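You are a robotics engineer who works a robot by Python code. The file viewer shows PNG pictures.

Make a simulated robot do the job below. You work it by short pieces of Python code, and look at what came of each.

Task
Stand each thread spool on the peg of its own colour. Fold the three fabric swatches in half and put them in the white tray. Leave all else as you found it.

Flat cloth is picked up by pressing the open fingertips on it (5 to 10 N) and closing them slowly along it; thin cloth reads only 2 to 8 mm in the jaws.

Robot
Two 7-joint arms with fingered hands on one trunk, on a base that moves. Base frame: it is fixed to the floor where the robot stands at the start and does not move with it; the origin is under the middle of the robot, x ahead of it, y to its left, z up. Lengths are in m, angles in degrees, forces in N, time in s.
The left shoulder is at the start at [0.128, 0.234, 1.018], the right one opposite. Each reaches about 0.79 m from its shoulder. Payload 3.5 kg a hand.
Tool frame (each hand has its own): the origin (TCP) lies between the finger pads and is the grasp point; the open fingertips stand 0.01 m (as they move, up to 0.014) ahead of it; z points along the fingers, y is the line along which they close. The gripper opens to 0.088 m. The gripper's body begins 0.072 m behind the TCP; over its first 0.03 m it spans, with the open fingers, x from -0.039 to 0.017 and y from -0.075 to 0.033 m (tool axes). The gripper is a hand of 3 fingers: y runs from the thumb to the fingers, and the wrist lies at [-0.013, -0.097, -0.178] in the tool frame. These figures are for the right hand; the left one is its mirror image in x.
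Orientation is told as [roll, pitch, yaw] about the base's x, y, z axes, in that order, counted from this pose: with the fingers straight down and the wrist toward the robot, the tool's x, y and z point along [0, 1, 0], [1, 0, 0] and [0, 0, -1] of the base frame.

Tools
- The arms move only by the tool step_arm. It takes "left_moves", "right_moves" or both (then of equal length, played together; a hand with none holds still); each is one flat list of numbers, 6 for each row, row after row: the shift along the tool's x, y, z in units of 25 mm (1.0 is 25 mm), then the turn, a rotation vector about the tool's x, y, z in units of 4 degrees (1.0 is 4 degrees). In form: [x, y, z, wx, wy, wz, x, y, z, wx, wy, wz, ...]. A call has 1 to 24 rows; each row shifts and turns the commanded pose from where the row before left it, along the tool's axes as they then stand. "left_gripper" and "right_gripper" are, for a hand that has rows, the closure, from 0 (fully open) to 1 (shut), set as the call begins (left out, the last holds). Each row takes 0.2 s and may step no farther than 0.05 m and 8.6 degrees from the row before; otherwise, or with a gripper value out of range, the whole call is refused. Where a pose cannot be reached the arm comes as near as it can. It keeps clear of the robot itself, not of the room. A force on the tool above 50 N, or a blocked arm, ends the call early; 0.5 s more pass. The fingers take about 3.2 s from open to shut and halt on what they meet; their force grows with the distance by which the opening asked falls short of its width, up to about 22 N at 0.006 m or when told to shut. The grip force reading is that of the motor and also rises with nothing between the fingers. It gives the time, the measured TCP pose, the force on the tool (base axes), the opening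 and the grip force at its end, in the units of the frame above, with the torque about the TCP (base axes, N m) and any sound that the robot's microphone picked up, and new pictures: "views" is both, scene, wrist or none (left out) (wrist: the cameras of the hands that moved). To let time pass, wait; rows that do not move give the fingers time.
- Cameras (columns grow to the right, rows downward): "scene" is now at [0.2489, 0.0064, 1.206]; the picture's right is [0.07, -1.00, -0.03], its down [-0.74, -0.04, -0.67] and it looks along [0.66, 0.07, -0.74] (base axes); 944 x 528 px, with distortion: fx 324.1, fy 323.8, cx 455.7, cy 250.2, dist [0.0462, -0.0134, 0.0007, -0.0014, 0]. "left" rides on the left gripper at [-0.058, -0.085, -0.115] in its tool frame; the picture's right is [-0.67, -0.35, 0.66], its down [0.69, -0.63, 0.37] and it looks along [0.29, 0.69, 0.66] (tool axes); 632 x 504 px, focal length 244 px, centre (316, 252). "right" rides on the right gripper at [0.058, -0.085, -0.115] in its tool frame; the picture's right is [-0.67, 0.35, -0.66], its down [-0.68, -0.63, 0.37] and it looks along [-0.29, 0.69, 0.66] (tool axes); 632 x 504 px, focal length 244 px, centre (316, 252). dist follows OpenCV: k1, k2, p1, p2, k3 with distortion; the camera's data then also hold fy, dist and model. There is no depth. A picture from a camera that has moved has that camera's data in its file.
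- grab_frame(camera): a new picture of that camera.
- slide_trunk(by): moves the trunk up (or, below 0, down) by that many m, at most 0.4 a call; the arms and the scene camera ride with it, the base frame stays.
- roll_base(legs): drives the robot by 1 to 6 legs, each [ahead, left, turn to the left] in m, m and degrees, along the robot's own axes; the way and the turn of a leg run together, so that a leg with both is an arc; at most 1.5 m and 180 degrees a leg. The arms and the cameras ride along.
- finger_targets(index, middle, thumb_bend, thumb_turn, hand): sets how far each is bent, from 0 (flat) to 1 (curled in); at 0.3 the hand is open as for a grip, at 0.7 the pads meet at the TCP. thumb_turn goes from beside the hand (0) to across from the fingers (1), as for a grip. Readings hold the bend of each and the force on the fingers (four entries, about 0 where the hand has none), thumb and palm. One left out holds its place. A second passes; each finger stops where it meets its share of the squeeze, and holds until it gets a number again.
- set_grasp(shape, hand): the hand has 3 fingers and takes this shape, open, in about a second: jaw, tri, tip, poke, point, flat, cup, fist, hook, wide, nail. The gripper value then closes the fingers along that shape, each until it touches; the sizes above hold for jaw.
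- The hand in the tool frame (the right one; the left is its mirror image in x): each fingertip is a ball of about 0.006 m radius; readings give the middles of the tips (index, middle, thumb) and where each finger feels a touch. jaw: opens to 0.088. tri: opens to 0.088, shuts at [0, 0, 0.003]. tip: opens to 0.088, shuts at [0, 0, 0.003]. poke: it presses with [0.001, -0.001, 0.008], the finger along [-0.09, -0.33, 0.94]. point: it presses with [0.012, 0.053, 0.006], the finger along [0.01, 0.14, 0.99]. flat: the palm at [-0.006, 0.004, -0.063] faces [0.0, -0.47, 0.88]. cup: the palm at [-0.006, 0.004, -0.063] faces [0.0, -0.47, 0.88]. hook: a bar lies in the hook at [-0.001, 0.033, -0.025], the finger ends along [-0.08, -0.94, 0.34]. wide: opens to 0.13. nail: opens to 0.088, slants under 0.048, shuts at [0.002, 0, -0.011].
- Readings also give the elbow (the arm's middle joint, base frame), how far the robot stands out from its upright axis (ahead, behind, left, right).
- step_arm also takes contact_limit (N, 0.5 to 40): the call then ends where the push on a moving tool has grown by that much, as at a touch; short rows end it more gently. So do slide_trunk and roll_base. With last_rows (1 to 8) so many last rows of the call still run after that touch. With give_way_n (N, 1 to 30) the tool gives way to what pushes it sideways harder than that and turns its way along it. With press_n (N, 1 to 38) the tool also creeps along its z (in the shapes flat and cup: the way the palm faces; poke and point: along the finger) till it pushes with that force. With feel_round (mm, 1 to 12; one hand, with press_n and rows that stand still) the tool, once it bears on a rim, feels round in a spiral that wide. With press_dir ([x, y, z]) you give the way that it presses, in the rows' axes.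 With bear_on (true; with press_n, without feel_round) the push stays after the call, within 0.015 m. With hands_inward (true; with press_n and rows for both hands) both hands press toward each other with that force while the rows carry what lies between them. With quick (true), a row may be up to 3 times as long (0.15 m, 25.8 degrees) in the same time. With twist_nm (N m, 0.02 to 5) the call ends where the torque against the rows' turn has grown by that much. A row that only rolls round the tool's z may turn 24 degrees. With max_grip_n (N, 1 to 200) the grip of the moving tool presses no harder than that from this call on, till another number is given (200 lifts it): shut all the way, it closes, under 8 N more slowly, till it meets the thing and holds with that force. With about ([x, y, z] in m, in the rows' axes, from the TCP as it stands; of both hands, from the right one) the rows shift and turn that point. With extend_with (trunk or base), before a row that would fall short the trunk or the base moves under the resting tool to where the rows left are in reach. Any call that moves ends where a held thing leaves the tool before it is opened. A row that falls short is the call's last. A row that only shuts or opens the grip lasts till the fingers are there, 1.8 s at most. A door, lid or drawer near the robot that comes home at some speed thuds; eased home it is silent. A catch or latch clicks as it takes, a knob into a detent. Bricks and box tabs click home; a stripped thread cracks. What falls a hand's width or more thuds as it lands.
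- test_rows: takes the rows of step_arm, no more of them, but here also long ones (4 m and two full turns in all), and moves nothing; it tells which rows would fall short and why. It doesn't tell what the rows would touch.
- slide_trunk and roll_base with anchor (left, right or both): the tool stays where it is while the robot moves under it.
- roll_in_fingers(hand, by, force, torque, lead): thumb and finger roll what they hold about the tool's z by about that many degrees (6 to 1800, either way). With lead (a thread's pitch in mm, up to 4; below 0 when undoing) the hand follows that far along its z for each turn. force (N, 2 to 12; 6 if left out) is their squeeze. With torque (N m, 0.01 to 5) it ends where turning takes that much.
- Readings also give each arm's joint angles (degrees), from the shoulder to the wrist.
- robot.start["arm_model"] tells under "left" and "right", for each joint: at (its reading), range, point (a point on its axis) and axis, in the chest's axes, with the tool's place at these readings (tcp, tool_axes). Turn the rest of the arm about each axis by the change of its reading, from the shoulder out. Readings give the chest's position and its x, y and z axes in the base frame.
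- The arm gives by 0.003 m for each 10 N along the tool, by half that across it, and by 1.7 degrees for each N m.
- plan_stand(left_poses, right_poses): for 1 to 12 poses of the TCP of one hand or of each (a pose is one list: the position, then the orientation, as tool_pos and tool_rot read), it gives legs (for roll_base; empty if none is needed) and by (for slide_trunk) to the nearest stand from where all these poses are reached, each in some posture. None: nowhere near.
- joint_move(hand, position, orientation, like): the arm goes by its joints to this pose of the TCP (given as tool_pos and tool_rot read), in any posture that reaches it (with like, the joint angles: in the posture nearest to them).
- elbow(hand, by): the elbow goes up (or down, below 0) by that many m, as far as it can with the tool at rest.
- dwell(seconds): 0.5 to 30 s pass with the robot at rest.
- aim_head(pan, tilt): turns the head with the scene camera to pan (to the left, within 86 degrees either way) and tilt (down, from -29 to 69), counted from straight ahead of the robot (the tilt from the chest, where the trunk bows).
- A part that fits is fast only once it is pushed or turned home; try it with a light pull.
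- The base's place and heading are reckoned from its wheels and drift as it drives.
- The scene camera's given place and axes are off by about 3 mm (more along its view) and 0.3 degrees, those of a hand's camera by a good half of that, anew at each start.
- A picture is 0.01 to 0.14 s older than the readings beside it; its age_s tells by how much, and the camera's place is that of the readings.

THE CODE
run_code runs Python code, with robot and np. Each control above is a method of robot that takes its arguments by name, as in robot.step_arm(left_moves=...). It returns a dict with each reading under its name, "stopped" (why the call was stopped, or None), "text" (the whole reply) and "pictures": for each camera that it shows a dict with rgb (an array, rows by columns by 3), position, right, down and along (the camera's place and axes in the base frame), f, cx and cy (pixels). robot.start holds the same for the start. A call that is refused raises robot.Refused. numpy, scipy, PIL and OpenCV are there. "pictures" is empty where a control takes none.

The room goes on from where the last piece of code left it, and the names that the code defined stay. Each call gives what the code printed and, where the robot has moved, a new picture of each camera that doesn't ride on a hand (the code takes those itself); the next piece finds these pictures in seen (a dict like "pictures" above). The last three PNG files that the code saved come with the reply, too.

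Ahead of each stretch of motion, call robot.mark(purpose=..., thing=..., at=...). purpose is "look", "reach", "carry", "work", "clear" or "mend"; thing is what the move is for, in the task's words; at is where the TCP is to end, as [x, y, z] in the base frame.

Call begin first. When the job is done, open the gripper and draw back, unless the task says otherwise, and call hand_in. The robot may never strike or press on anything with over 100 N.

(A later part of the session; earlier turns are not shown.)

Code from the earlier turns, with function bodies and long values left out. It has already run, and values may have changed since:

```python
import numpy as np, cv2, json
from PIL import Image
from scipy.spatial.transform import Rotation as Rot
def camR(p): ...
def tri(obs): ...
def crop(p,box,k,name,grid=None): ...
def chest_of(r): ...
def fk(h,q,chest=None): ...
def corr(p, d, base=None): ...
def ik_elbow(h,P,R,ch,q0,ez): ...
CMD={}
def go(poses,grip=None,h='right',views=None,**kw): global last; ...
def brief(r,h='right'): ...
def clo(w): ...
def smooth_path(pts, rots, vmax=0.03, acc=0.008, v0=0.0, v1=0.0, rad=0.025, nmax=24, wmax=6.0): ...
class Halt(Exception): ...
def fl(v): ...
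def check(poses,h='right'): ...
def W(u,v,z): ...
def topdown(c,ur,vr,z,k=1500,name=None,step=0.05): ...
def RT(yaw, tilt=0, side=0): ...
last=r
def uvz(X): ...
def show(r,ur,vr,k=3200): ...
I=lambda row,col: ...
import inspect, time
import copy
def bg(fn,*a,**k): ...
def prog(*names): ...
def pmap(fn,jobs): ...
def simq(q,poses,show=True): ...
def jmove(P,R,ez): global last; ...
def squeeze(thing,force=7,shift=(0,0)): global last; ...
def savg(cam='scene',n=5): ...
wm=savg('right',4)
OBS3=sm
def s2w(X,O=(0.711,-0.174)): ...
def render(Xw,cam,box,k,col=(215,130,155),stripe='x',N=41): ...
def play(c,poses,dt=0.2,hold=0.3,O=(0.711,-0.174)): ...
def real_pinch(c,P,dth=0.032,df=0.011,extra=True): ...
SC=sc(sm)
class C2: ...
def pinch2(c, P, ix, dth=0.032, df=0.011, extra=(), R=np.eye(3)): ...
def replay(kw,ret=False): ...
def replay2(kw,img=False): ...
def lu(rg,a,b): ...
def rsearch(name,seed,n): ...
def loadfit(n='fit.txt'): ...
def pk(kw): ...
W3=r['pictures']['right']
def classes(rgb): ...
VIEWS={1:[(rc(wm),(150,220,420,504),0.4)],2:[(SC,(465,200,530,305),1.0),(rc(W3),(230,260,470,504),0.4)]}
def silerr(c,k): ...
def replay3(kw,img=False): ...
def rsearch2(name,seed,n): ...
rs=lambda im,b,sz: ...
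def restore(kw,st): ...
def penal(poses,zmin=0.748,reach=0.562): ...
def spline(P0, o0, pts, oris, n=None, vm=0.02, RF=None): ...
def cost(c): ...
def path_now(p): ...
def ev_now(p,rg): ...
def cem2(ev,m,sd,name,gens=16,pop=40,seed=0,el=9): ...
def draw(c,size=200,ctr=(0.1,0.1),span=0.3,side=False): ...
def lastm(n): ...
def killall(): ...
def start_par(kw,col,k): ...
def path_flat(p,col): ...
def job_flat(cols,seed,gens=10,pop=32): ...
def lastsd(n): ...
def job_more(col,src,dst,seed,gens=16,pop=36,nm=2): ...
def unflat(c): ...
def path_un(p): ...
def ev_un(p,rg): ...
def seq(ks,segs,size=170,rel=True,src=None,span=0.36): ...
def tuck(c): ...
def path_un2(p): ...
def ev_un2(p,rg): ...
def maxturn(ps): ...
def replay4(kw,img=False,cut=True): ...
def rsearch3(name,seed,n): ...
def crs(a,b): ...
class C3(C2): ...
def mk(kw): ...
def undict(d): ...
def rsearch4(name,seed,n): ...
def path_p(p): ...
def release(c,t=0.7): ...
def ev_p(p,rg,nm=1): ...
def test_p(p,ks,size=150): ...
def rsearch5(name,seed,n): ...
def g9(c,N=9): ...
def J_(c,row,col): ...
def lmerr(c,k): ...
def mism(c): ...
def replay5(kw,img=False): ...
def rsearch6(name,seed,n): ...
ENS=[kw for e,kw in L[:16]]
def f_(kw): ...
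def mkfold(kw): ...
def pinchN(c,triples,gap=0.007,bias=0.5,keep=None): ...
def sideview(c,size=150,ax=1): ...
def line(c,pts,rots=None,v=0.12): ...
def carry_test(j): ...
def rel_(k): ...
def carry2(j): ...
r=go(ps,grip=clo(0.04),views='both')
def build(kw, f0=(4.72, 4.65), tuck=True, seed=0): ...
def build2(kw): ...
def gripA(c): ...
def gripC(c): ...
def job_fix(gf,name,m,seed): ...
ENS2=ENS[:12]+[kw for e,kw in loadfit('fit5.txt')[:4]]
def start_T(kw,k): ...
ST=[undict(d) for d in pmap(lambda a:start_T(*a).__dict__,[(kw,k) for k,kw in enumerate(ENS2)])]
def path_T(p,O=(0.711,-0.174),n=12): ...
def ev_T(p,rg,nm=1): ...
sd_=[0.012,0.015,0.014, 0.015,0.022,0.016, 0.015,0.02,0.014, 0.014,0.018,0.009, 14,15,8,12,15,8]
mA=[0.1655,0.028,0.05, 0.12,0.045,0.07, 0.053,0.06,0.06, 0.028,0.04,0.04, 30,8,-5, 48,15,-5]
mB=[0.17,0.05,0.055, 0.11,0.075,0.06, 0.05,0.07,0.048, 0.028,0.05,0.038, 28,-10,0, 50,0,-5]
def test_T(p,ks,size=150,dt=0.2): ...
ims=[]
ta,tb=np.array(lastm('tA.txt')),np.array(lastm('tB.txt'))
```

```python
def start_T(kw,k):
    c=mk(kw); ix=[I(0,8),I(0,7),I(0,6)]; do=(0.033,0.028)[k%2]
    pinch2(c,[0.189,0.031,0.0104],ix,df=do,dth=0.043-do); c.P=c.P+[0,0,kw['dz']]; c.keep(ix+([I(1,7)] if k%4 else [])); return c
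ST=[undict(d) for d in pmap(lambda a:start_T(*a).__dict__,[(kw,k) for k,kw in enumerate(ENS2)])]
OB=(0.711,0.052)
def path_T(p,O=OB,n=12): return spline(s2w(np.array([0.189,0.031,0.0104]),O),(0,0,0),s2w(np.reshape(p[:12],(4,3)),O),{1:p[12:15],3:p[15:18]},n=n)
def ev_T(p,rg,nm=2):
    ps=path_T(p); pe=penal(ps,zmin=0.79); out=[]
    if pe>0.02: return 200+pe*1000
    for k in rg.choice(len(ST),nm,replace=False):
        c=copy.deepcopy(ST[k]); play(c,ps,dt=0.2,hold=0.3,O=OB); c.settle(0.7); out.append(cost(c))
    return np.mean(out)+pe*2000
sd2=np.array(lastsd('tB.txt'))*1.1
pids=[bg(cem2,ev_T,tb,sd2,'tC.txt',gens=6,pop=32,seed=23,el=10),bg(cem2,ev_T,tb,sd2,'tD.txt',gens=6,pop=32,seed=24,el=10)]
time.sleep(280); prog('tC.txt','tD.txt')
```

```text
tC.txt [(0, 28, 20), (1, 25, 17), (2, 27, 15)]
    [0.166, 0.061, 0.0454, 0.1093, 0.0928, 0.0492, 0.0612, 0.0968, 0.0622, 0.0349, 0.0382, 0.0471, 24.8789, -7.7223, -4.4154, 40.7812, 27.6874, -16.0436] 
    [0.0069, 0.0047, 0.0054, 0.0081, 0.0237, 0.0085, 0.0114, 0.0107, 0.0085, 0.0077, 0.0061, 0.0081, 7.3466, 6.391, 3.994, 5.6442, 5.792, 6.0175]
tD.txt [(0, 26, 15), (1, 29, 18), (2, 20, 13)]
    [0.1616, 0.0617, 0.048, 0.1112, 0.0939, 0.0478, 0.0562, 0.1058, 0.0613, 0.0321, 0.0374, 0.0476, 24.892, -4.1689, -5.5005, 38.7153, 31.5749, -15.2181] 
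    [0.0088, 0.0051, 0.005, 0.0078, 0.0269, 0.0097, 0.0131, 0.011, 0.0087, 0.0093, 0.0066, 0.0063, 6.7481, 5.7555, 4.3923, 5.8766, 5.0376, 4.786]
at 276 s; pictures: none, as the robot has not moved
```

```python
time.sleep(230); prog('tC.txt','tD.txt'); killall()
tcd=(np.array(lastm('tC.txt'))+np.array(lastm('tD.txt')))/2
def test_T(p,ks,size=150,dt=0.2):
    ps=path_T(np.array(p))
    def one(k):
        c=copy.deepcopy(ST[k]); play(c,ps[:8],dt=dt,hold=0,O=OB); a0=draw(c,size); play(c,ps[8:],dt=dt,hold=0.5,O=OB); a=draw(c,size); c.settle(0.9); return np.vstack([a0,a,draw(c,size)]),mism(c)
    res=pmap(one,list(ks)); return [a for a,_ in res],np.array([m for _,m in res])
a,m=test_T(tcd,range(16)); print(tcd.round(3),m[:,0].round(),m[:,1].round()); Image.fromarray(np.hstack(a[::2]+a[-1:])).save('a.png')
ch=chest_of(last); q0=np.array(last['right_joint angles']); psT=path_T(tcd)
for ez in (0.92,0.96):
    q,e=ik_elbow('right',W(0.742,0.241,0.77),RT(0),ch,q0,ez); print(ez,q.round(0),simq(q,[(W(0.742,0.241,0.745),RT(0)),(W(0.742,0.241,0.729),RT(0))]+psT)[1:])
```

```text
tC.txt [(0, 28, 20), (1, 25, 17), (2, 27, 15), (3, 25, 15), (4, 25, 15), (5, 22, 13)]
    [0.1681, 0.0578, 0.0448, 0.1078, 0.0902, 0.0539, 0.0679, 0.0981, 0.0618, 0.0381, 0.0361, 0.0484, 26.032, -8.7007, -3.6729, 40.4146, 30.849, -16.0232] 
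    [0.0066, 0.0042, 0.0051, 0.0087, 0.0208, 0.0069, 0.009, 0.0104, 0.0072, 0.0066, 0.0056, 0.0079, 4.8179, 5.7112, 2.9998, 4.8216, 4.7572, 5.627]
tD.txt [(0, 26, 15), (1, 29, 18), (2, 20, 13), (3, 19, 14), (4, 22, 15), (5, 19, 13)]
    [0.1536, 0.0622, 0.051, 0.1104, 0.0919, 0.0422, 0.0556, 0.1097, 0.0668, 0.0327, 0.0366, 0.0448, 22.9342, -4.9833, -5.8572, 37.9005, 31.2368, -16.1658] 
    [0.0087, 0.0046, 0.0042, 0.0057, 0.032, 0.0074, 0.0152, 0.0086, 0.0059, 0.0075, 0.0047, 0.0053, 6.6143, 4.6401, 4.6555, 6.4032, 4.2346, 5.1742]
[  0.161   0.06    0.048   0.109   0.091   0.048   0.062   0.104   0.064   0.035   0.036   0.047  24.483  -6.842  -4.765  39.158  31.043 -16.094] [ 9.  5.  5.  7. 23.  3. 18.  9. 10.  7.  7.  8. 24. 22. 20. 13.] [13. 10.  9. 11. 44.  7. 36. 17. 17. 12. 13. 13. 32. 26. 34. 22.]
    [0.742 0.241 0.745] elb [ 0.5836 -0.052   0.9097] [  55.   62.  -31.   85.   68. -109.  117.]
    [0.7561 0.229  0.7523] elb [ 0.588  -0.0875  0.9188] [ 49.  68. -26.  88.  67. -96. 110.]
    [0.7915 0.1811 0.7675] elb [ 0.5842 -0.1602  0.9432] [ 32.  78. -13.  88.  72. -69.  96.]
    [0.8138 0.1112 0.7844] elb [ 0.5677 -0.2211  0.9803] [  9.  86.   2.  89.  81. -53.  98.]
    [0.761  0.0895 0.7709] elb [ 0.5498 -0.2541  0.9798] [ -7.  85.  12. 109.  63. -66. 150.]
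    [0.7473 0.0874 0.7661] elb [ 0.5481 -0.2557  0.9737] [ -7.  83.  11. 113.  61. -72. 161.]
0.92 [  57.   64.  -30.   86.   71. -113.  117.] (11, np.float64(0.0))
    [0.742 0.241 0.745] elb [ 0.595  -0.0534  0.9486] [  63.   69.  -46.   85.   73. -101.  120.]
    [0.7561 0.229  0.7523] elb [ 0.5981 -0.0884  0.9599] [ 57.  75. -42.  89.  71. -88. 114.]
    [0.7915 0.1811 0.7675] elb [ 0.5922 -0.157   0.9955] [ 42.  88. -34.  89.  75. -57. 100.]
    [0.8138 0.1112 0.7844] elb [ 0.5744 -0.1981  1.0583] [ 24. 103. -31.  90.  85. -33. 102.]
    [0.761  0.0895 0.7709] elb [ 0.5625 -0.1985  1.101 ] [ 15. 112. -32. 110.  55. -41. 171.]
    [0.7473 0.0874 0.7661] elb [ 0.5631 -0.199   1.0989] [ 17. 112. -34. 114.  54. -48. 171.]
0.96 [  64.   71.  -45.   87.   76. -105.  121.] (1, np.float64(0.0374))
at 276 s; pictures: a.png
```

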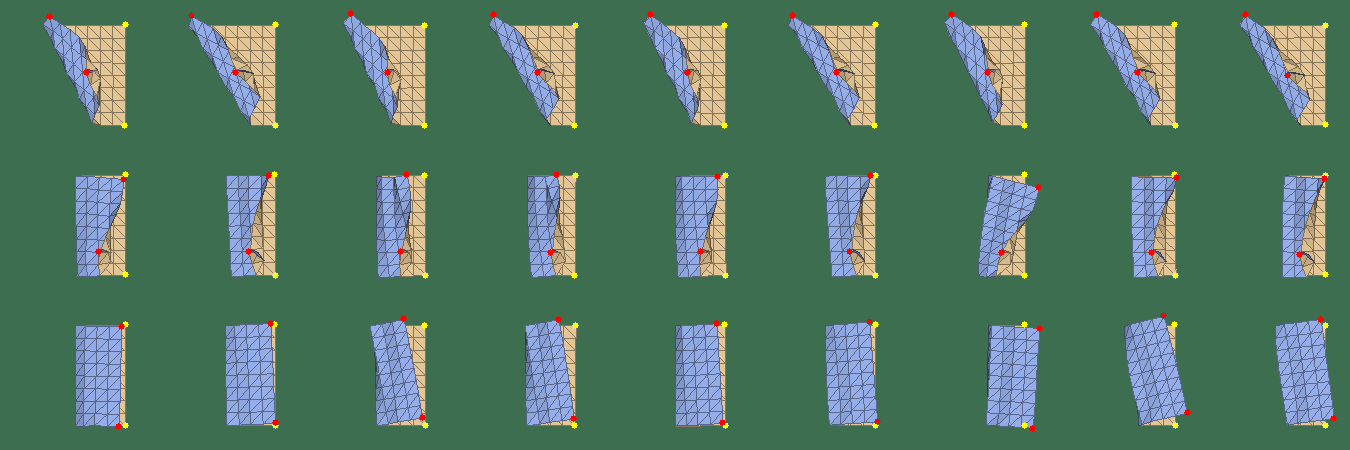

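```python
pT=tcd.copy(); pT[16]=26; psT=path_T(pT); Pb=W(0.743,0.241,0.772)
q,e=ik_elbow('right',Pb,RT(0),ch,q0,0.905); print(q.round(0),simq(q,[(W(0.742,0.241,0.745),RT(0)),(W(0.742,0.241,0.729),RT(0))]+psT,show=False))
zs=[]
for t_ in np.linspace(0,1,9):
    P_,R_,pts,_=fk('right',q0+(q-q0)*t_,ch); zs.append(P_[2]); print(uvz(P_),'elb',uvz(pts[3]),'wr',uvz(pts[5]))
if min(zs)<0.762: raise Halt('low')
robot.mark(purpose='reach',thing='blue fabric swatch',at=fl([Pb[0],Pb[1],0.729]))
r=jmove(Pb,RT(0),0.905); brief(r)
r=go([(W(0.743,0.241,z),RT(0)) for z in (0.757,0.743,0.734)],grip=clo(0.037),views='both'); brief(r)
show(r,(0.68,0.83),(0.15,0.31),k=5000)
```

```text
[  55.   61.  -24.   86.   69. -116.  116.] (array([ -4.7701,  73.3648,  16.8025, 111.9636,  62.5456, -75.4509, 146.4008]), 26, np.float64(0.0))
[ 0.8629 -0.1678  0.8023] elb [ 0.5012 -0.3151  0.9742] wr [ 0.7609 -0.192   0.976 ]
[ 0.8496 -0.1303  0.7624] elb [ 0.5122 -0.2965  0.9464] wr [ 0.7628 -0.1558  0.944 ]
[ 0.8353 -0.0843  0.7311] elb [ 0.5243 -0.272   0.9221] wr [ 0.7618 -0.1102  0.9184]
[ 0.8201 -0.0322  0.7098] elb [ 0.5369 -0.2421  0.9027] wr [ 0.7568 -0.0571  0.9009]
[0.8045 0.0235 0.6996] elb [ 0.5491 -0.2076  0.8891] wr [0.7468 0.001  0.8928]
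[0.7888 0.0804 0.7008] elb [ 0.5604 -0.1696  0.8821] wr [0.7309 0.0614 0.8943]
[0.7733 0.1366 0.7134] elb [ 0.57   -0.1294  0.8824] wr [0.7088 0.1212 0.9051]
[0.7581 0.1905 0.7372] elb [ 0.5772 -0.0884  0.89  ] wr [0.6803 0.1776 0.9241]
[0.743 0.241 0.772] elb [ 0.5815 -0.048   0.905 ] wr [0.6461 0.2284 0.9498]
Traceback (most recent call last):
  File "code146", line 7, in <module>
    if min(zs)<0.762: raise Halt('low')
                      ^^^^^^^^^^^^^^^^^
Halt: low
at 276 s; pictures: none, as the robot has not moved
```

```python
p0,Ra=CMD['right']
for yaw_mid in (None,-25,25):
    rots=[(0,Ra)]+([] if yaw_mid is None else [(0.45,RT(yaw_mid))])+[(0.9,RT(0))]
    ps=smooth_path([p0,W(0.743,0.241,0.785),W(0.743,0.241,0.734)],rots,vmax=0.042,acc=0.009,rad=0.035)
    q,mg,er=simq(q0,ps,show=False); pts=fk('right',q,ch)[2]; print(yaw_mid,len(ps),q.round(0),mg,er,uvz(pts[3]),simq(q,psT,show=False))
for ez in (0.93,0.90,0.88):
    q1,e=ik_elbow('right',p0,Ra,ch,q0,ez); ps=smooth_path([p0,W(0.743,0.241,0.785),W(0.743,0.241,0.734)],[(0,Ra),(0.9,RT(0))],vmax=0.042,acc=0.009,rad=0.035)
    q,mg,er=simq(q1,ps,show=False); print(ez,q.round(0),uvz(fk('right',q,ch)[2][3]),simq(q,psT,show=False))
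```

```text
None 16 [  56.   63.  -33.   84.   67. -106.  117.] 39 0.0 [ 0.5841 -0.0522  0.911 ] (array([-11.8328,  87.316 ,  12.567 , 111.4801,  61.1223, -62.8631, 155.1254]), 17, np.float64(0.0))
-25 16 [  55.   62.  -32.   84.   66. -107.  116.] 39 0.0 [ 0.5824 -0.0518  0.9064] (array([ -9.9346,  83.7576,  13.4779, 111.6111,  61.6764, -66.0802, 152.7985]), 19, np.float64(0.0))
25 18 [  56.   63.  -33.   84.   67. -106.  117.] 39 0.0 [ 0.5842 -0.0522  0.9112] (array([-11.9349,  87.501 ,  12.5241, 111.4731,  61.0895, -62.696 , 155.249 ]), 17, np.float64(0.0))
0.93 [  53.   59.  -27.   84.   64. -109.  115.] [ 0.5773 -0.0501  0.894 ] (array([ -5.7752,  75.429 ,  16.0806, 111.8955,  62.4549, -73.5968, 147.6397]), 24, np.float64(0.0))
0.9 [  51.   55.  -19.   84.   60. -112.  111.] [ 0.5666 -0.045   0.8725] (array([  0.0827,  63.4528,  20.6215, 112.2882,  62.4563, -84.2523, 140.5118]), 31, np.float64(0.0))
0.88 [  49.   50.  -13.   84.   56. -115.  108.] [ 0.5553 -0.0381  0.8544] (array([  4.6457,  54.5589,  24.5465, 112.5855,  61.6358, -91.9183, 135.0914]), 31, np.float64(0.0))
at 276 s; pictures: none, as the robot has not moved
```

```python
ps=smooth_path([p0,W(0.743,0.241,0.785),W(0.743,0.241,0.734)],[(0,Ra),(0.85,RT(0))],vmax=0.042,acc=0.008,rad=0.035)
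mg,er,E,Q,t=check(ps); print(len(ps),mg,er,t)
if 'every' not in t: raise Halt('x')
robot.mark(purpose='reach',thing='blue fabric swatch',at=fl(W(0.743,0.241,0.729)))
r=go(ps,grip=clo(0.037),views='both'); brief(r)
show(r,(0.68,0.83),(0.15,0.31),k=5000)
```

```text
17 38.45027758884322 2.0257078249070463e-07 every row is in reach
t 280.4 stop None pos [0.7065, 0.3319, 0.7325] [-0.1, 0.2, 6.9] err [-0.7  0.2 -1.5] F [-0.7, -0.4, 0.0] w 0.0365 gf 0.1 [0.0, 0.0, 0.1, 0.1, 0.1, 0.0] 
   q [54.6, 63.1, -31.8, 85.7, 67.4, -107.5, 117.6] elb [0.586, 0.018, 0.91] tips [[0.0051, 0.0238, 0.003], [-0.0083, 0.0239, 0.0033], [-0.0002, -0.0238, 0.0019]]
Traceback (most recent call last):
  File "code148", line 7, in <module>
    show(r,(0.68,0.83),(0.15,0.31),k=5000)
    ~~~~^^^^^^^^^^^^^^^^^^^^^^^^^^^^^^^^^^
  File "code53", line 8, in show
    topdown(rc(r['pictures']['right']),ur,vr,0.722,k,'c.png',step=0.025); topdown(sc(r['pictures']['scene']),ur,vr,0.722,k,'b.png',step=0.025); crop(r['pictures']['right'],(0,50,450,504),2.5,'a.png',50)
            ~~^^^^^^^^^^^^^^^^^^^^^^^^
  File "code22", line 4, in rc
    def rc(p): return corr(p,ST['right'])
                             ~~^^^^^^^^^
TypeError: list indices must be integers or slices, not str
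at 280 s; pictures: scene
```

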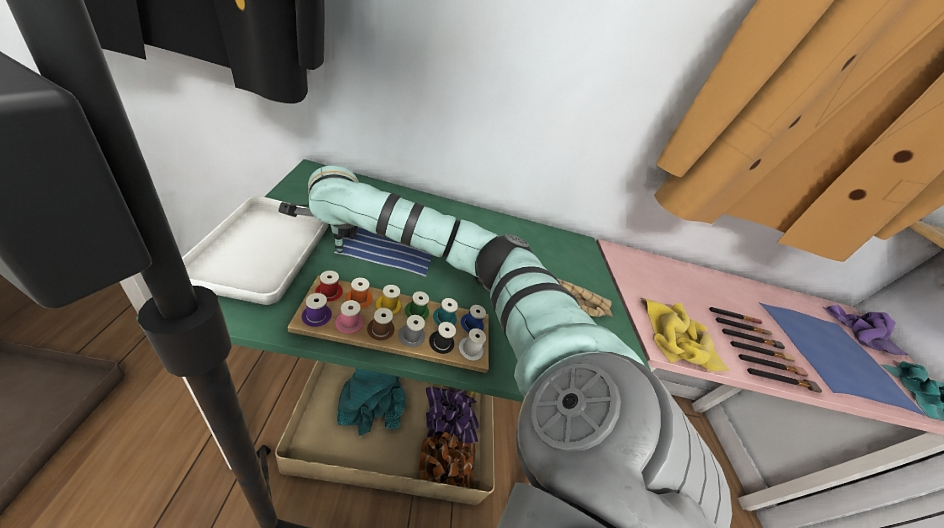

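```python
def backout(raw,cal):
    R=camR(raw); return np.r_[R@(cal['position']-raw['position']),Rot.from_matrix(camR(cal)@R.T).as_rotvec()]
ST={'right':backout(W3,VIEWS[2][1][0]),'scene':backout(OBS3,SC)}; print(ST, backout(wm,VIEWS[1][0][0]))
CAL=copy.deepcopy(ST)
def sc(p): return corr(p,CAL['scene'])
def rc(p): return corr(p,CAL['right'])
show(r,(0.68,0.83),(0.15,0.31),k=5000)
```

```text
{'right': array([-0.0007, -0.0008,  0.0003, -0.0002,  0.0003, -0.0019]), 'scene': array([ 0.0014,  0.0005,  0.0004,  0.0015,  0.0015, -0.0009])} [-0.0007 -0.0008  0.0003 -0.0002  0.0003 -0.0019]
at 280 s; pictures: c.png, b.png, a.png
```

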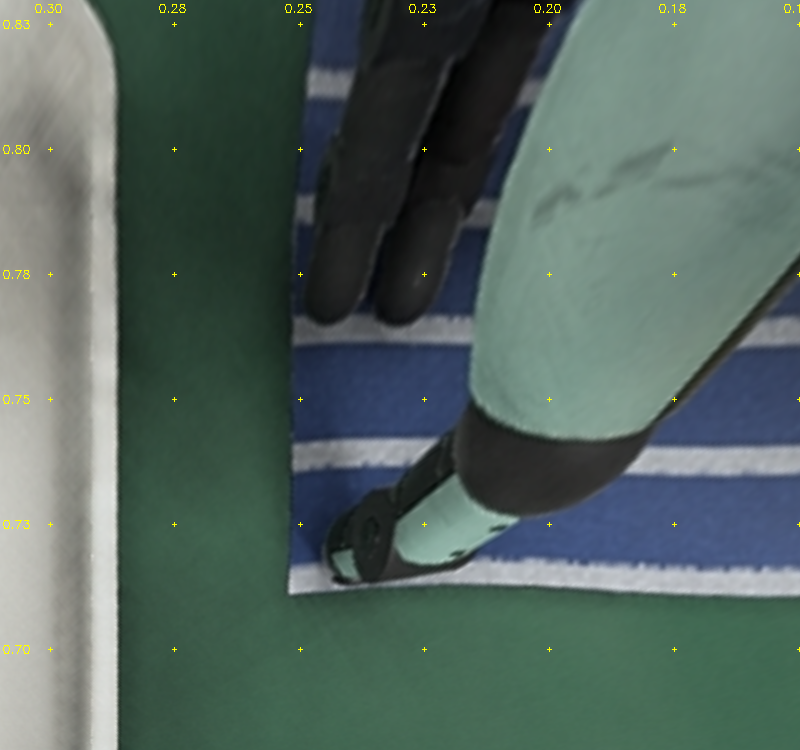

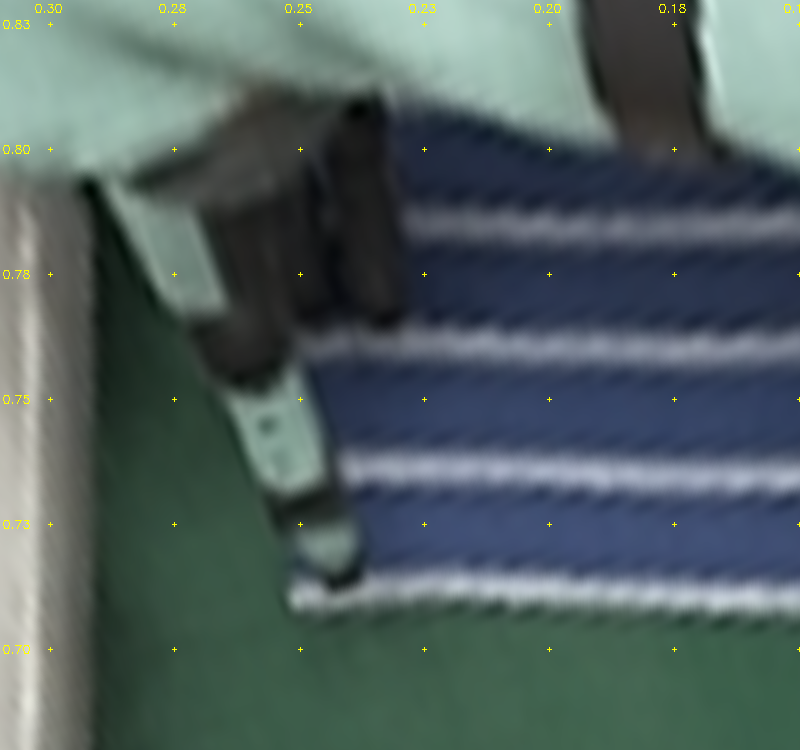

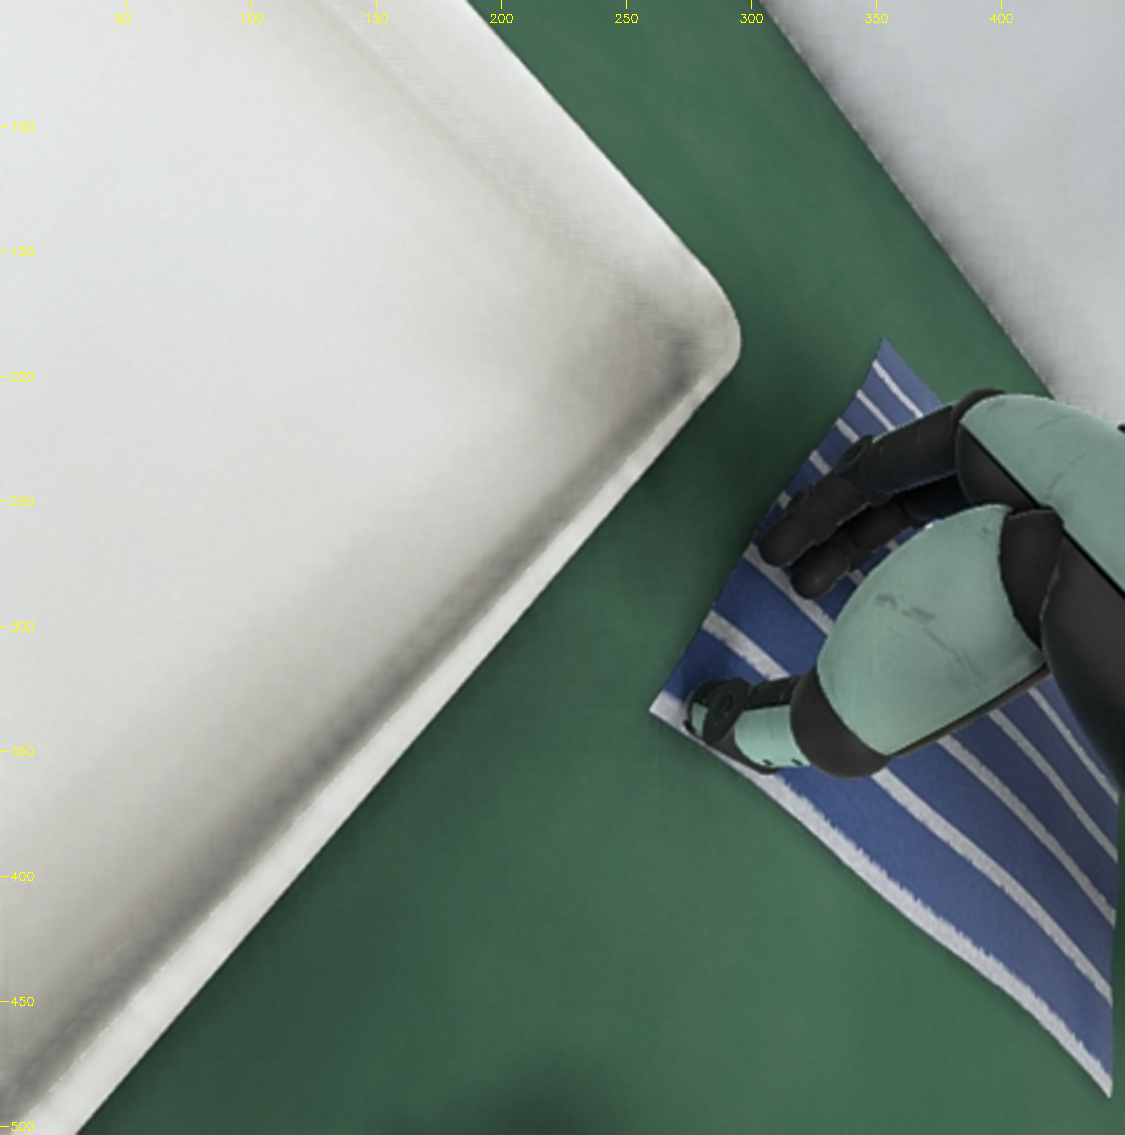

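```python
r=squeeze('blue fabric swatch',shift=(0,0)); OBB1=r; show(r,(0.68,0.93),(0.03,0.31),k=3200)
```

```text
pressed at z 0.7305 [-1.7, 0.5, 5.6]
t 285.1 stop None pos [0.7069, 0.3315, 0.7309] [0.0, -0.1, 7.2] err [0. 0. 3.] F [-1.2, 0.8, 7.5] w 0.001 gf 21.9 [0.1, 0.0, 0.0, 0.1, 0.0, 0.0] 
   q [54.3, 63.0, -31.8, 85.5, 66.5, -106.6, 117.0] elb [0.586, 0.017, 0.908] tips [[0.0056, 0.0053, 0.002], [-0.0084, -0.0106, -0.0006], [0.0025, -0.0014, -0.0013]]
at 285 s; pictures: scene, c.png, b.png, a.png
```

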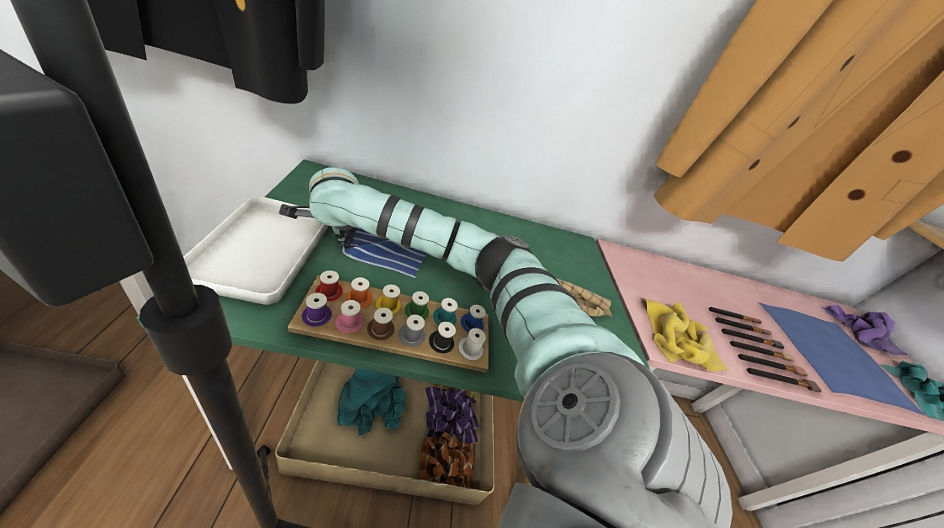

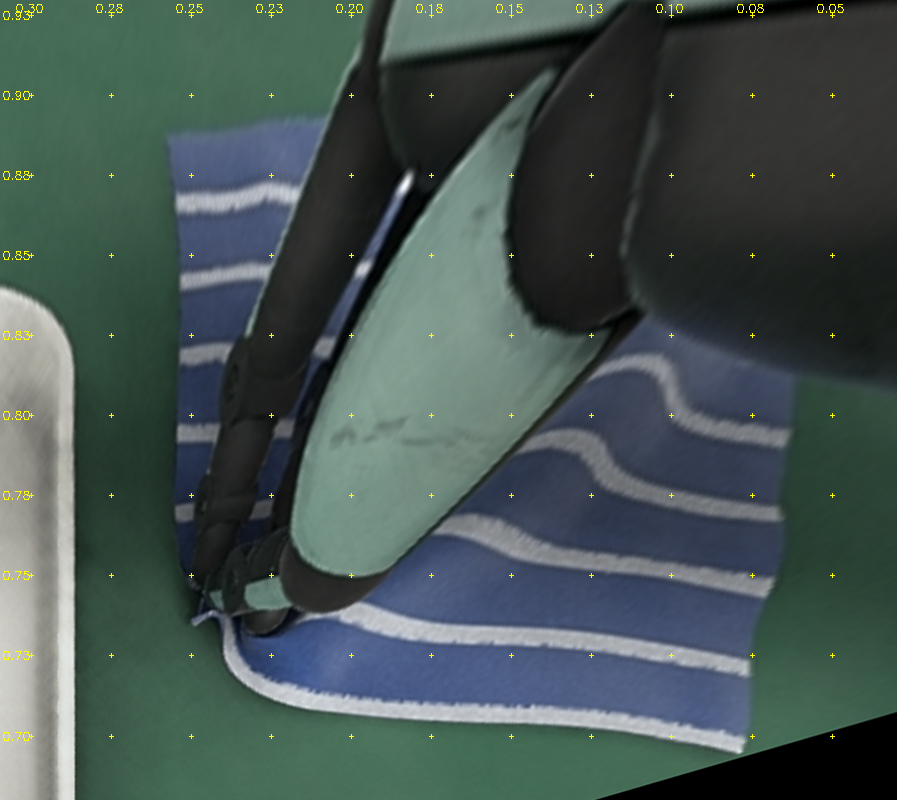

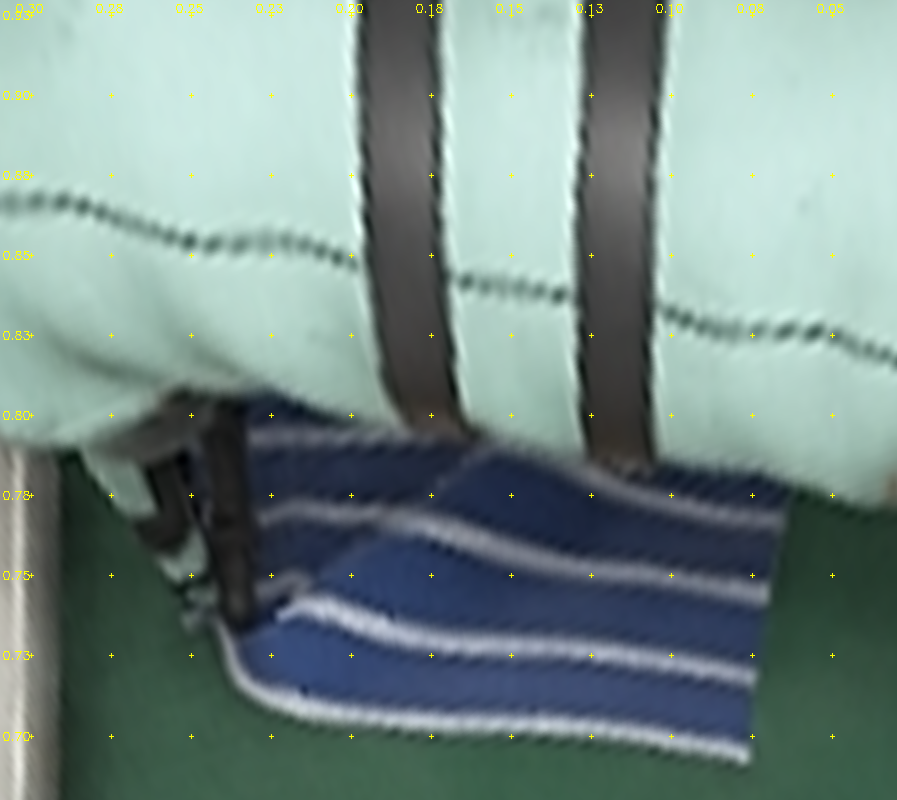

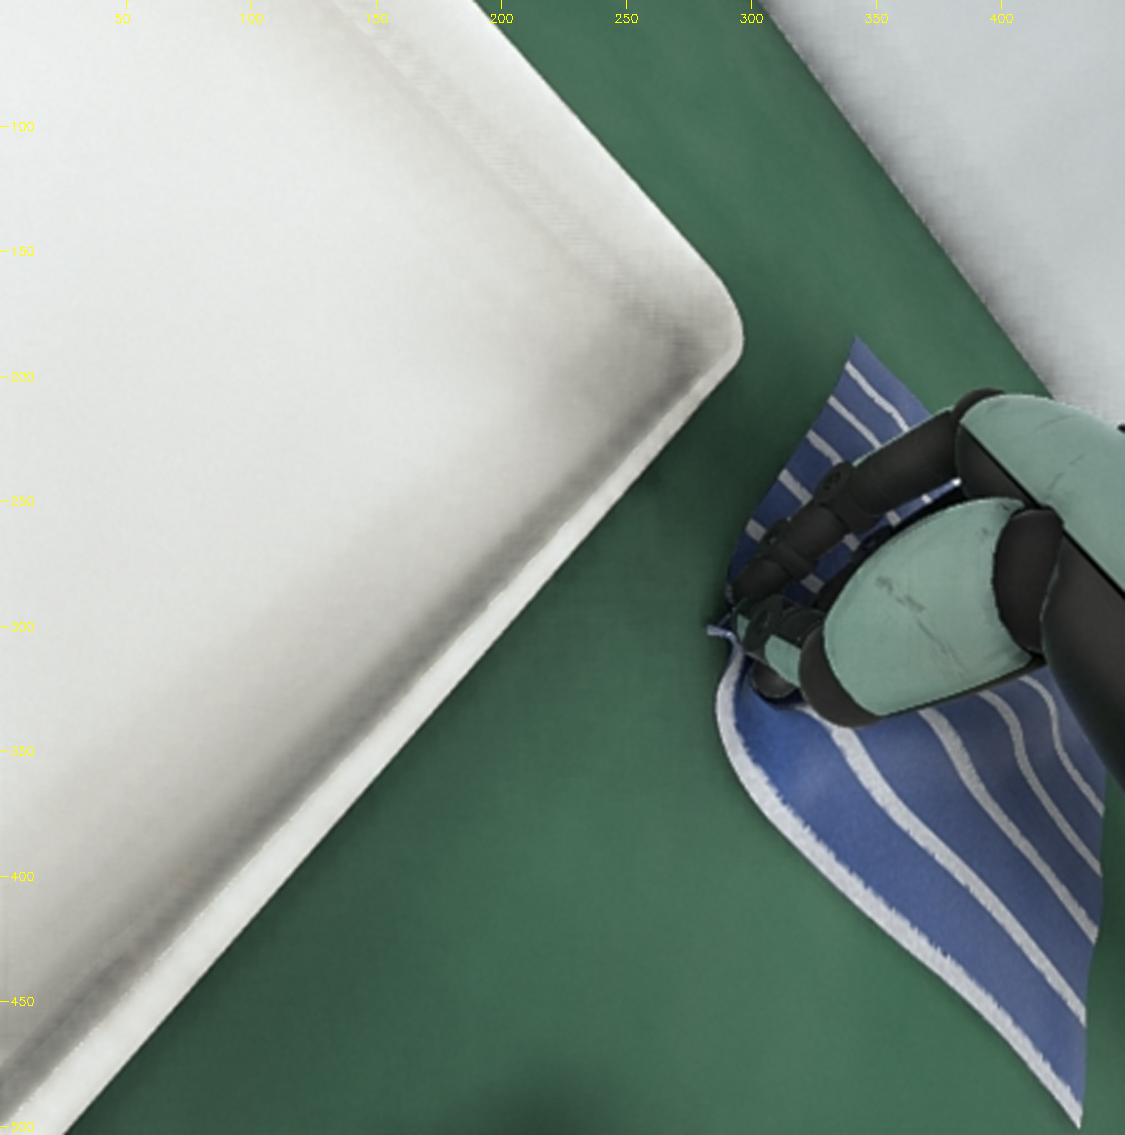

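```python
OB2=(0.702,0.068); p=pT
psT=spline(CMD['right'][0],(0,0,0),s2w(np.reshape(p[:12],(4,3))+np.array([[-0.012,0.004,0],[-0.004,0,0],[0,0,0],[0,0,0]]),OB2),{1:p[12:15],3:p[15:18]},n=13)
mg,er,E,Q,t=check(psT); print(maxturn(psT),mg,er,t,uvz(E[E[:,2].argmin()]),penal(psT,zmin=0.79))
if maxturn(psT)>8.5 or 'every' not in t or mg<8: raise Halt('x')
robot.mark(purpose='work',thing='fold blue fabric swatch',at=fl(psT[-1][0]))
r=go(psT,views='both'); brief(r); print(uvz(CMD['right'][0]))
sm=savg(); OBB2=(sm,r['pictures']['right']); crop(sm,(340,190,460,290),9,'b.png',25); crop(r['pictures']['right'],(100,100,470,504),2.8,'a.png',25)
topdown(rc(r['pictures']['right']),(0.66,0.95),(0.0,0.30),0.725,3200,'c.png',step=0.025)
```

```text
7.404543286312615 16.01263082894286 2.0930149786160306e-07 every row is in reach [ 0.5852 -0.0691  0.9137] 0
t 286.4 stop stopped in row 3 (right hand): the held thing left the tool; the commanded pose is now the measured one pos [0.7217, 0.3209, 0.7552] [8.9, 1.2, 11.4] err [0. 0. 0.] F [0.0, -0.8, -0.5] w 0.0 gf 13.8 [0.0, 0.0, 0.0, 0.0, 0.1, 0.0] 
   q [47.5, 70.4, -25.2, 90.8, 67.9, -93.0, 110.0] elb [0.597, -0.025, 0.926] tips [[0.0057, -0.0042, -0.0021], [-0.0079, -0.0091, -0.0019], [0.0017, 0.0105, -0.0065]]
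   | stopped in row 3 (right hand): the held thing left the tool; the commanded pose is now the measured one
[0.756  0.2285 0.7552]
at 286 s; pictures: scene, b.png, a.png, c.png
```

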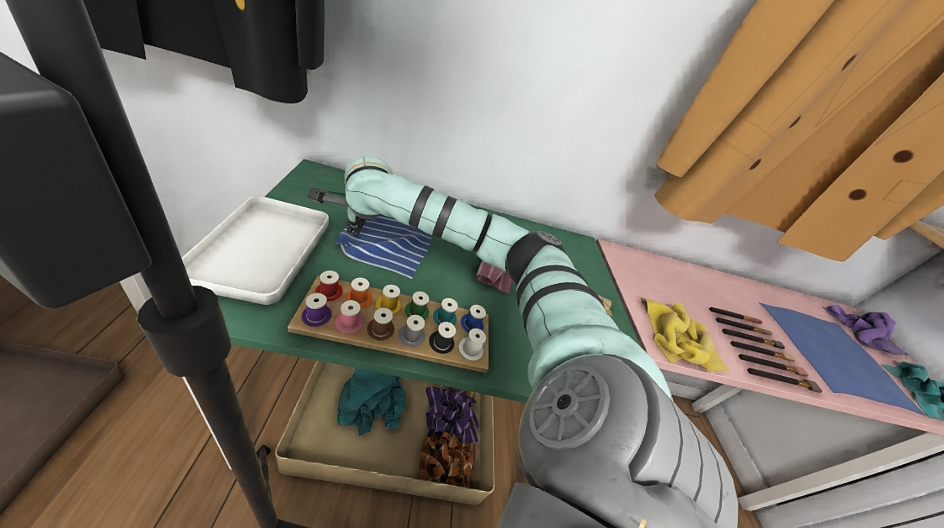

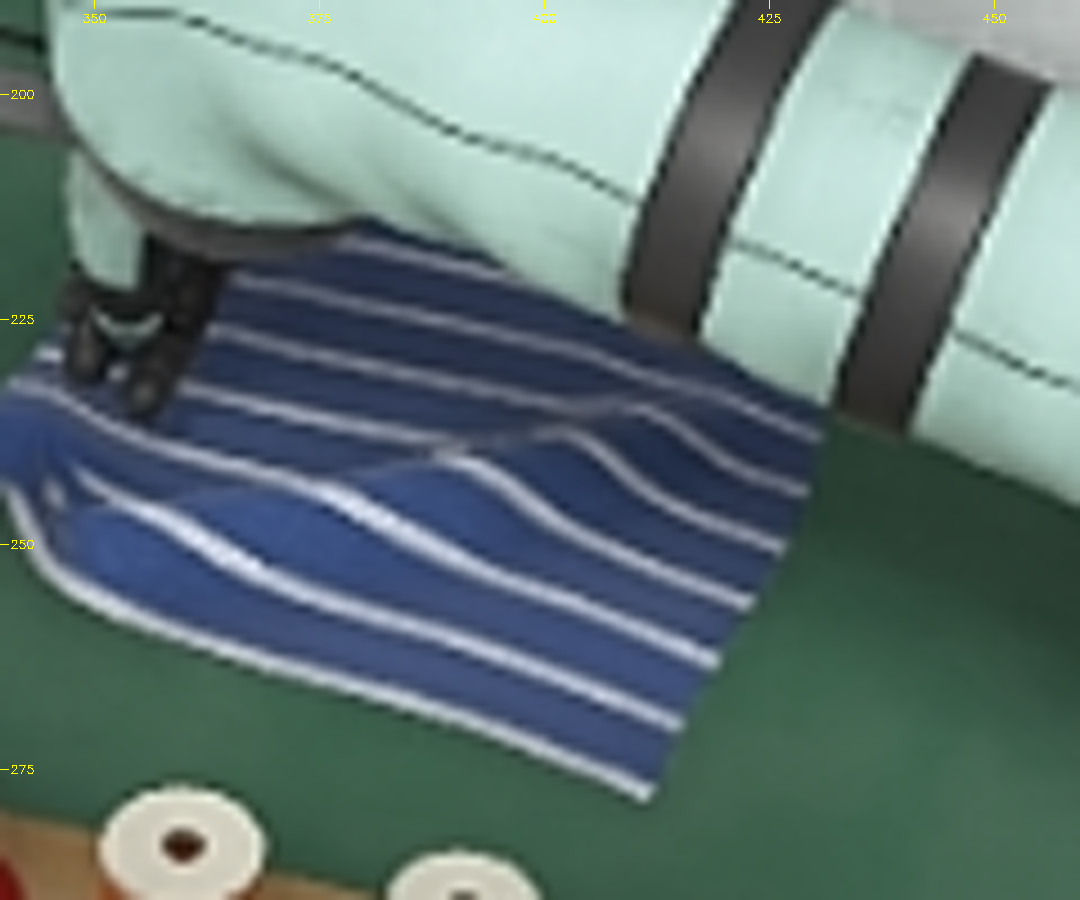

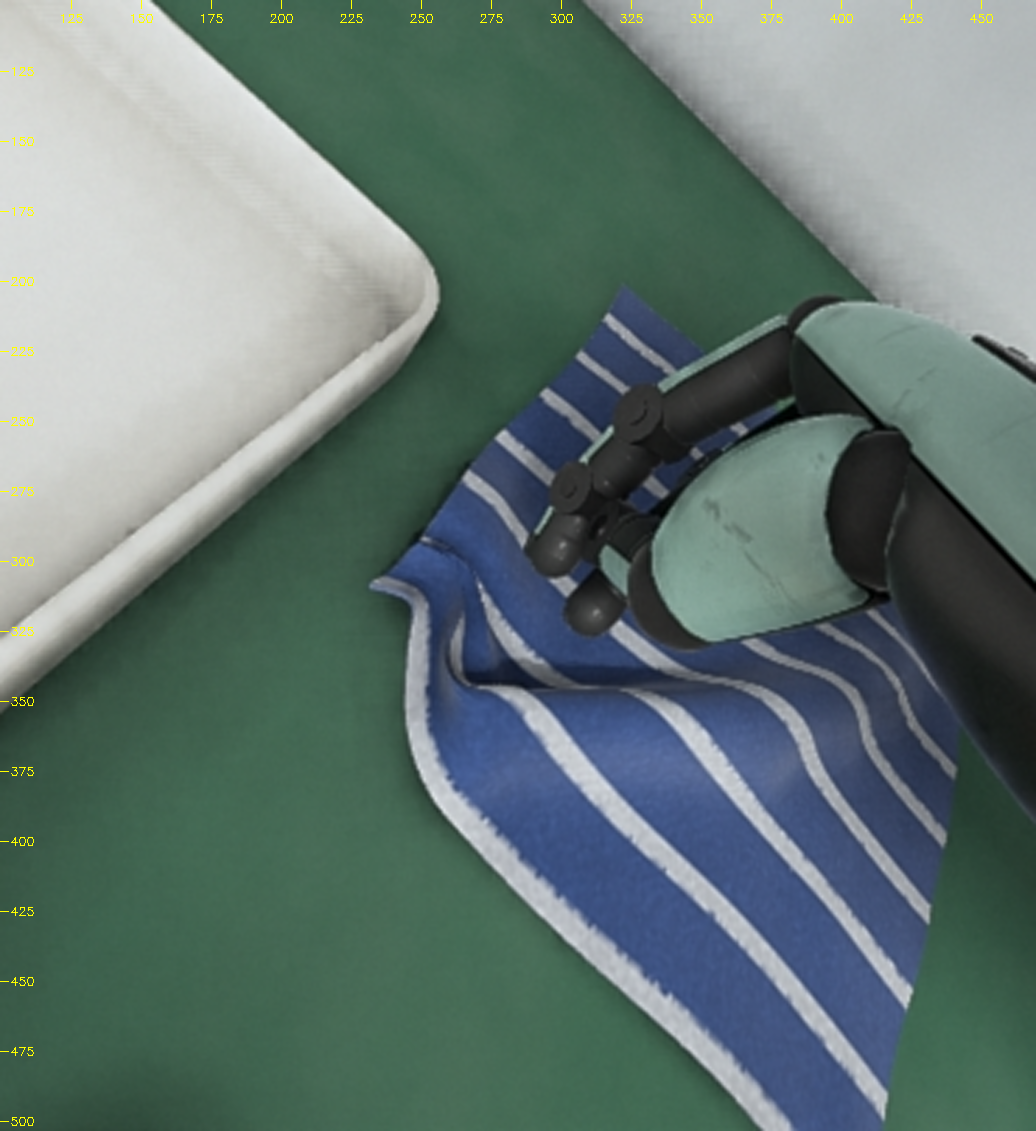

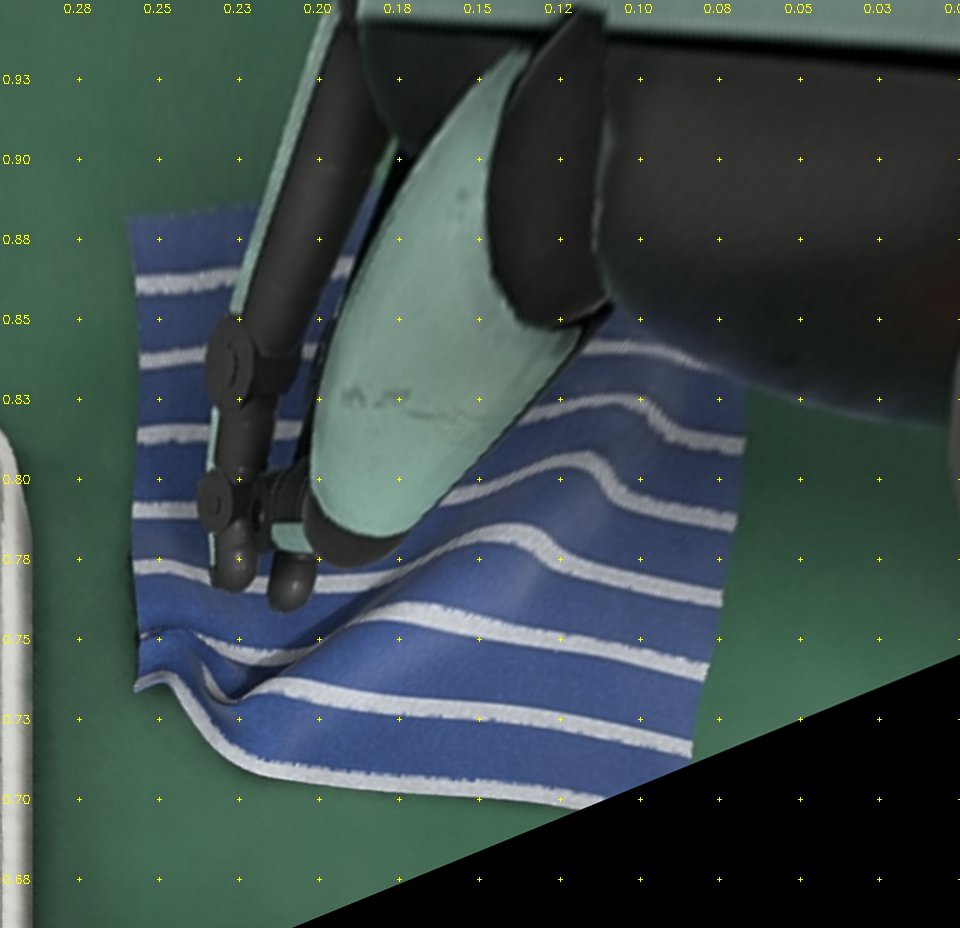

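```python
wm2=savg('right',4); crop(sm,(320,215,390,275),15,'b.png',10); crop(wm2,(210,260,330,400),8,'a.png',10)
```

```text
at 286 s; pictures: b.png, a.png
```

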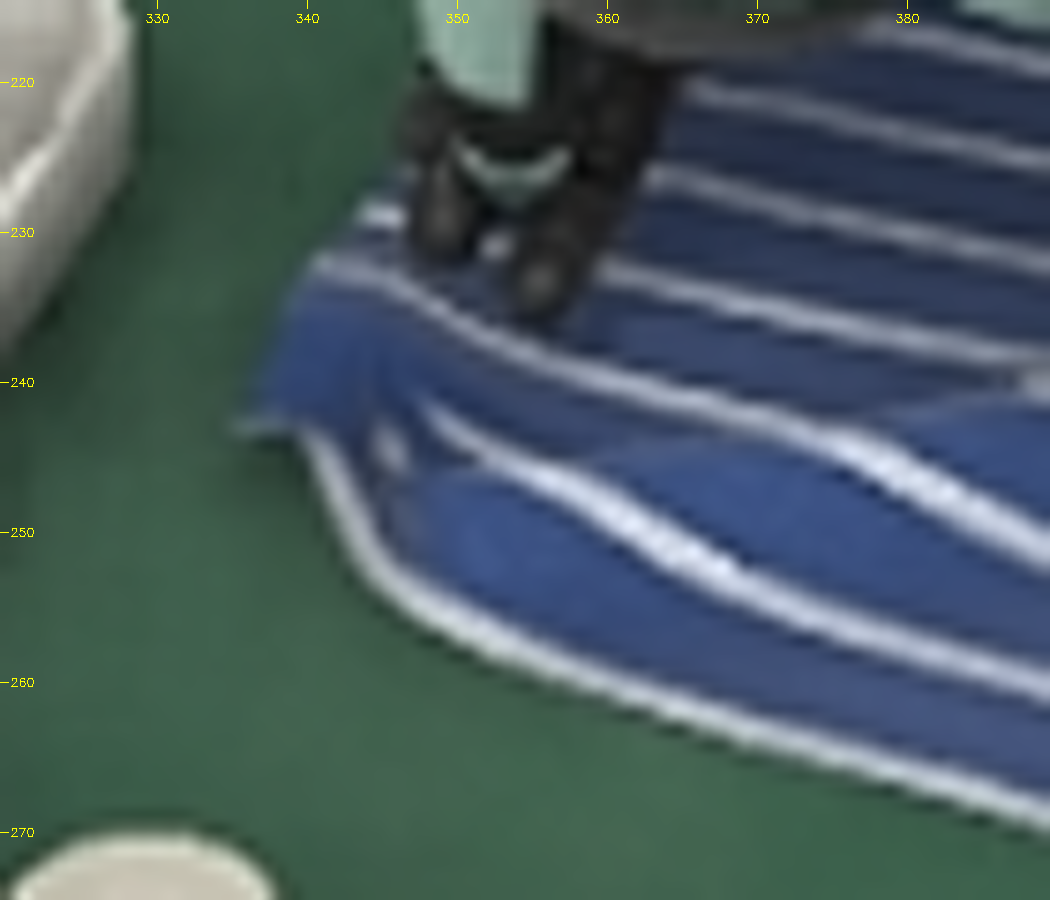

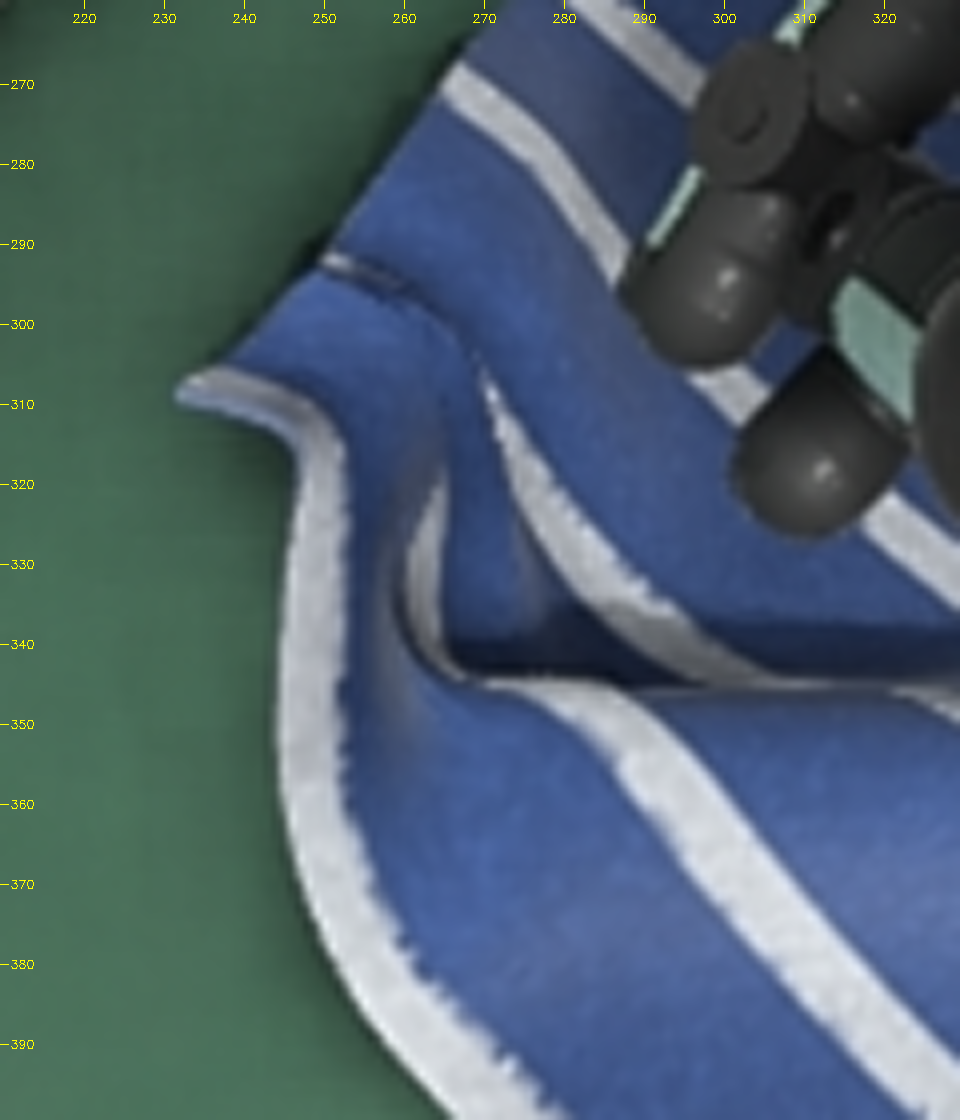

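```python
cs_,cw_=sc(sm),rc(wm2)
for nm,a,b in (('tip',(335.3,243),(232,309)),('S3 end',(340.3,232),(266,269)),('S0 bend',(339.8,243.7),(249,314)),('S1 spot',(345.5,244.5),(262,330)),('S2 start',(348,242),(271.5,311)),('S0 knee',(345,253),(251,365))):
    try: o=tri([cs_,cw_],[a,b])
    except Exception as e: o=tri([(cs_,a),(cw_,b)])
    print(nm,uvz(o[0] if isinstance(o,tuple) else o),o[1] if isinstance(o,tuple) else '')
```

```text
tip [0.7346 0.2576 0.7243] [array([-0.1,  0. ]), array([0.4, 0. ])]
S3 end [0.7714 0.2588 0.7266] [array([ 0.3, -0.2]), array([-1.1,  0.1])]
S0 bend [0.7389 0.2481 0.7225] [array([ 0.6, -0.2]), array([-1.9,  0. ])]
S1 spot [0.7342 0.2353 0.7281] [array([ 0.2, -0.1]), array([-0.9,  0.1])]
S2 start [0.7527 0.2359 0.7197] [array([ 0.2, -0.1]), array([-0.6,  0.1])]
S0 knee [0.715  0.2286 0.723 ] [array([ 0.8, -0.3]), array([-2.9,  0.2])]
at 286 s; pictures: none, as the robot has not moved
```

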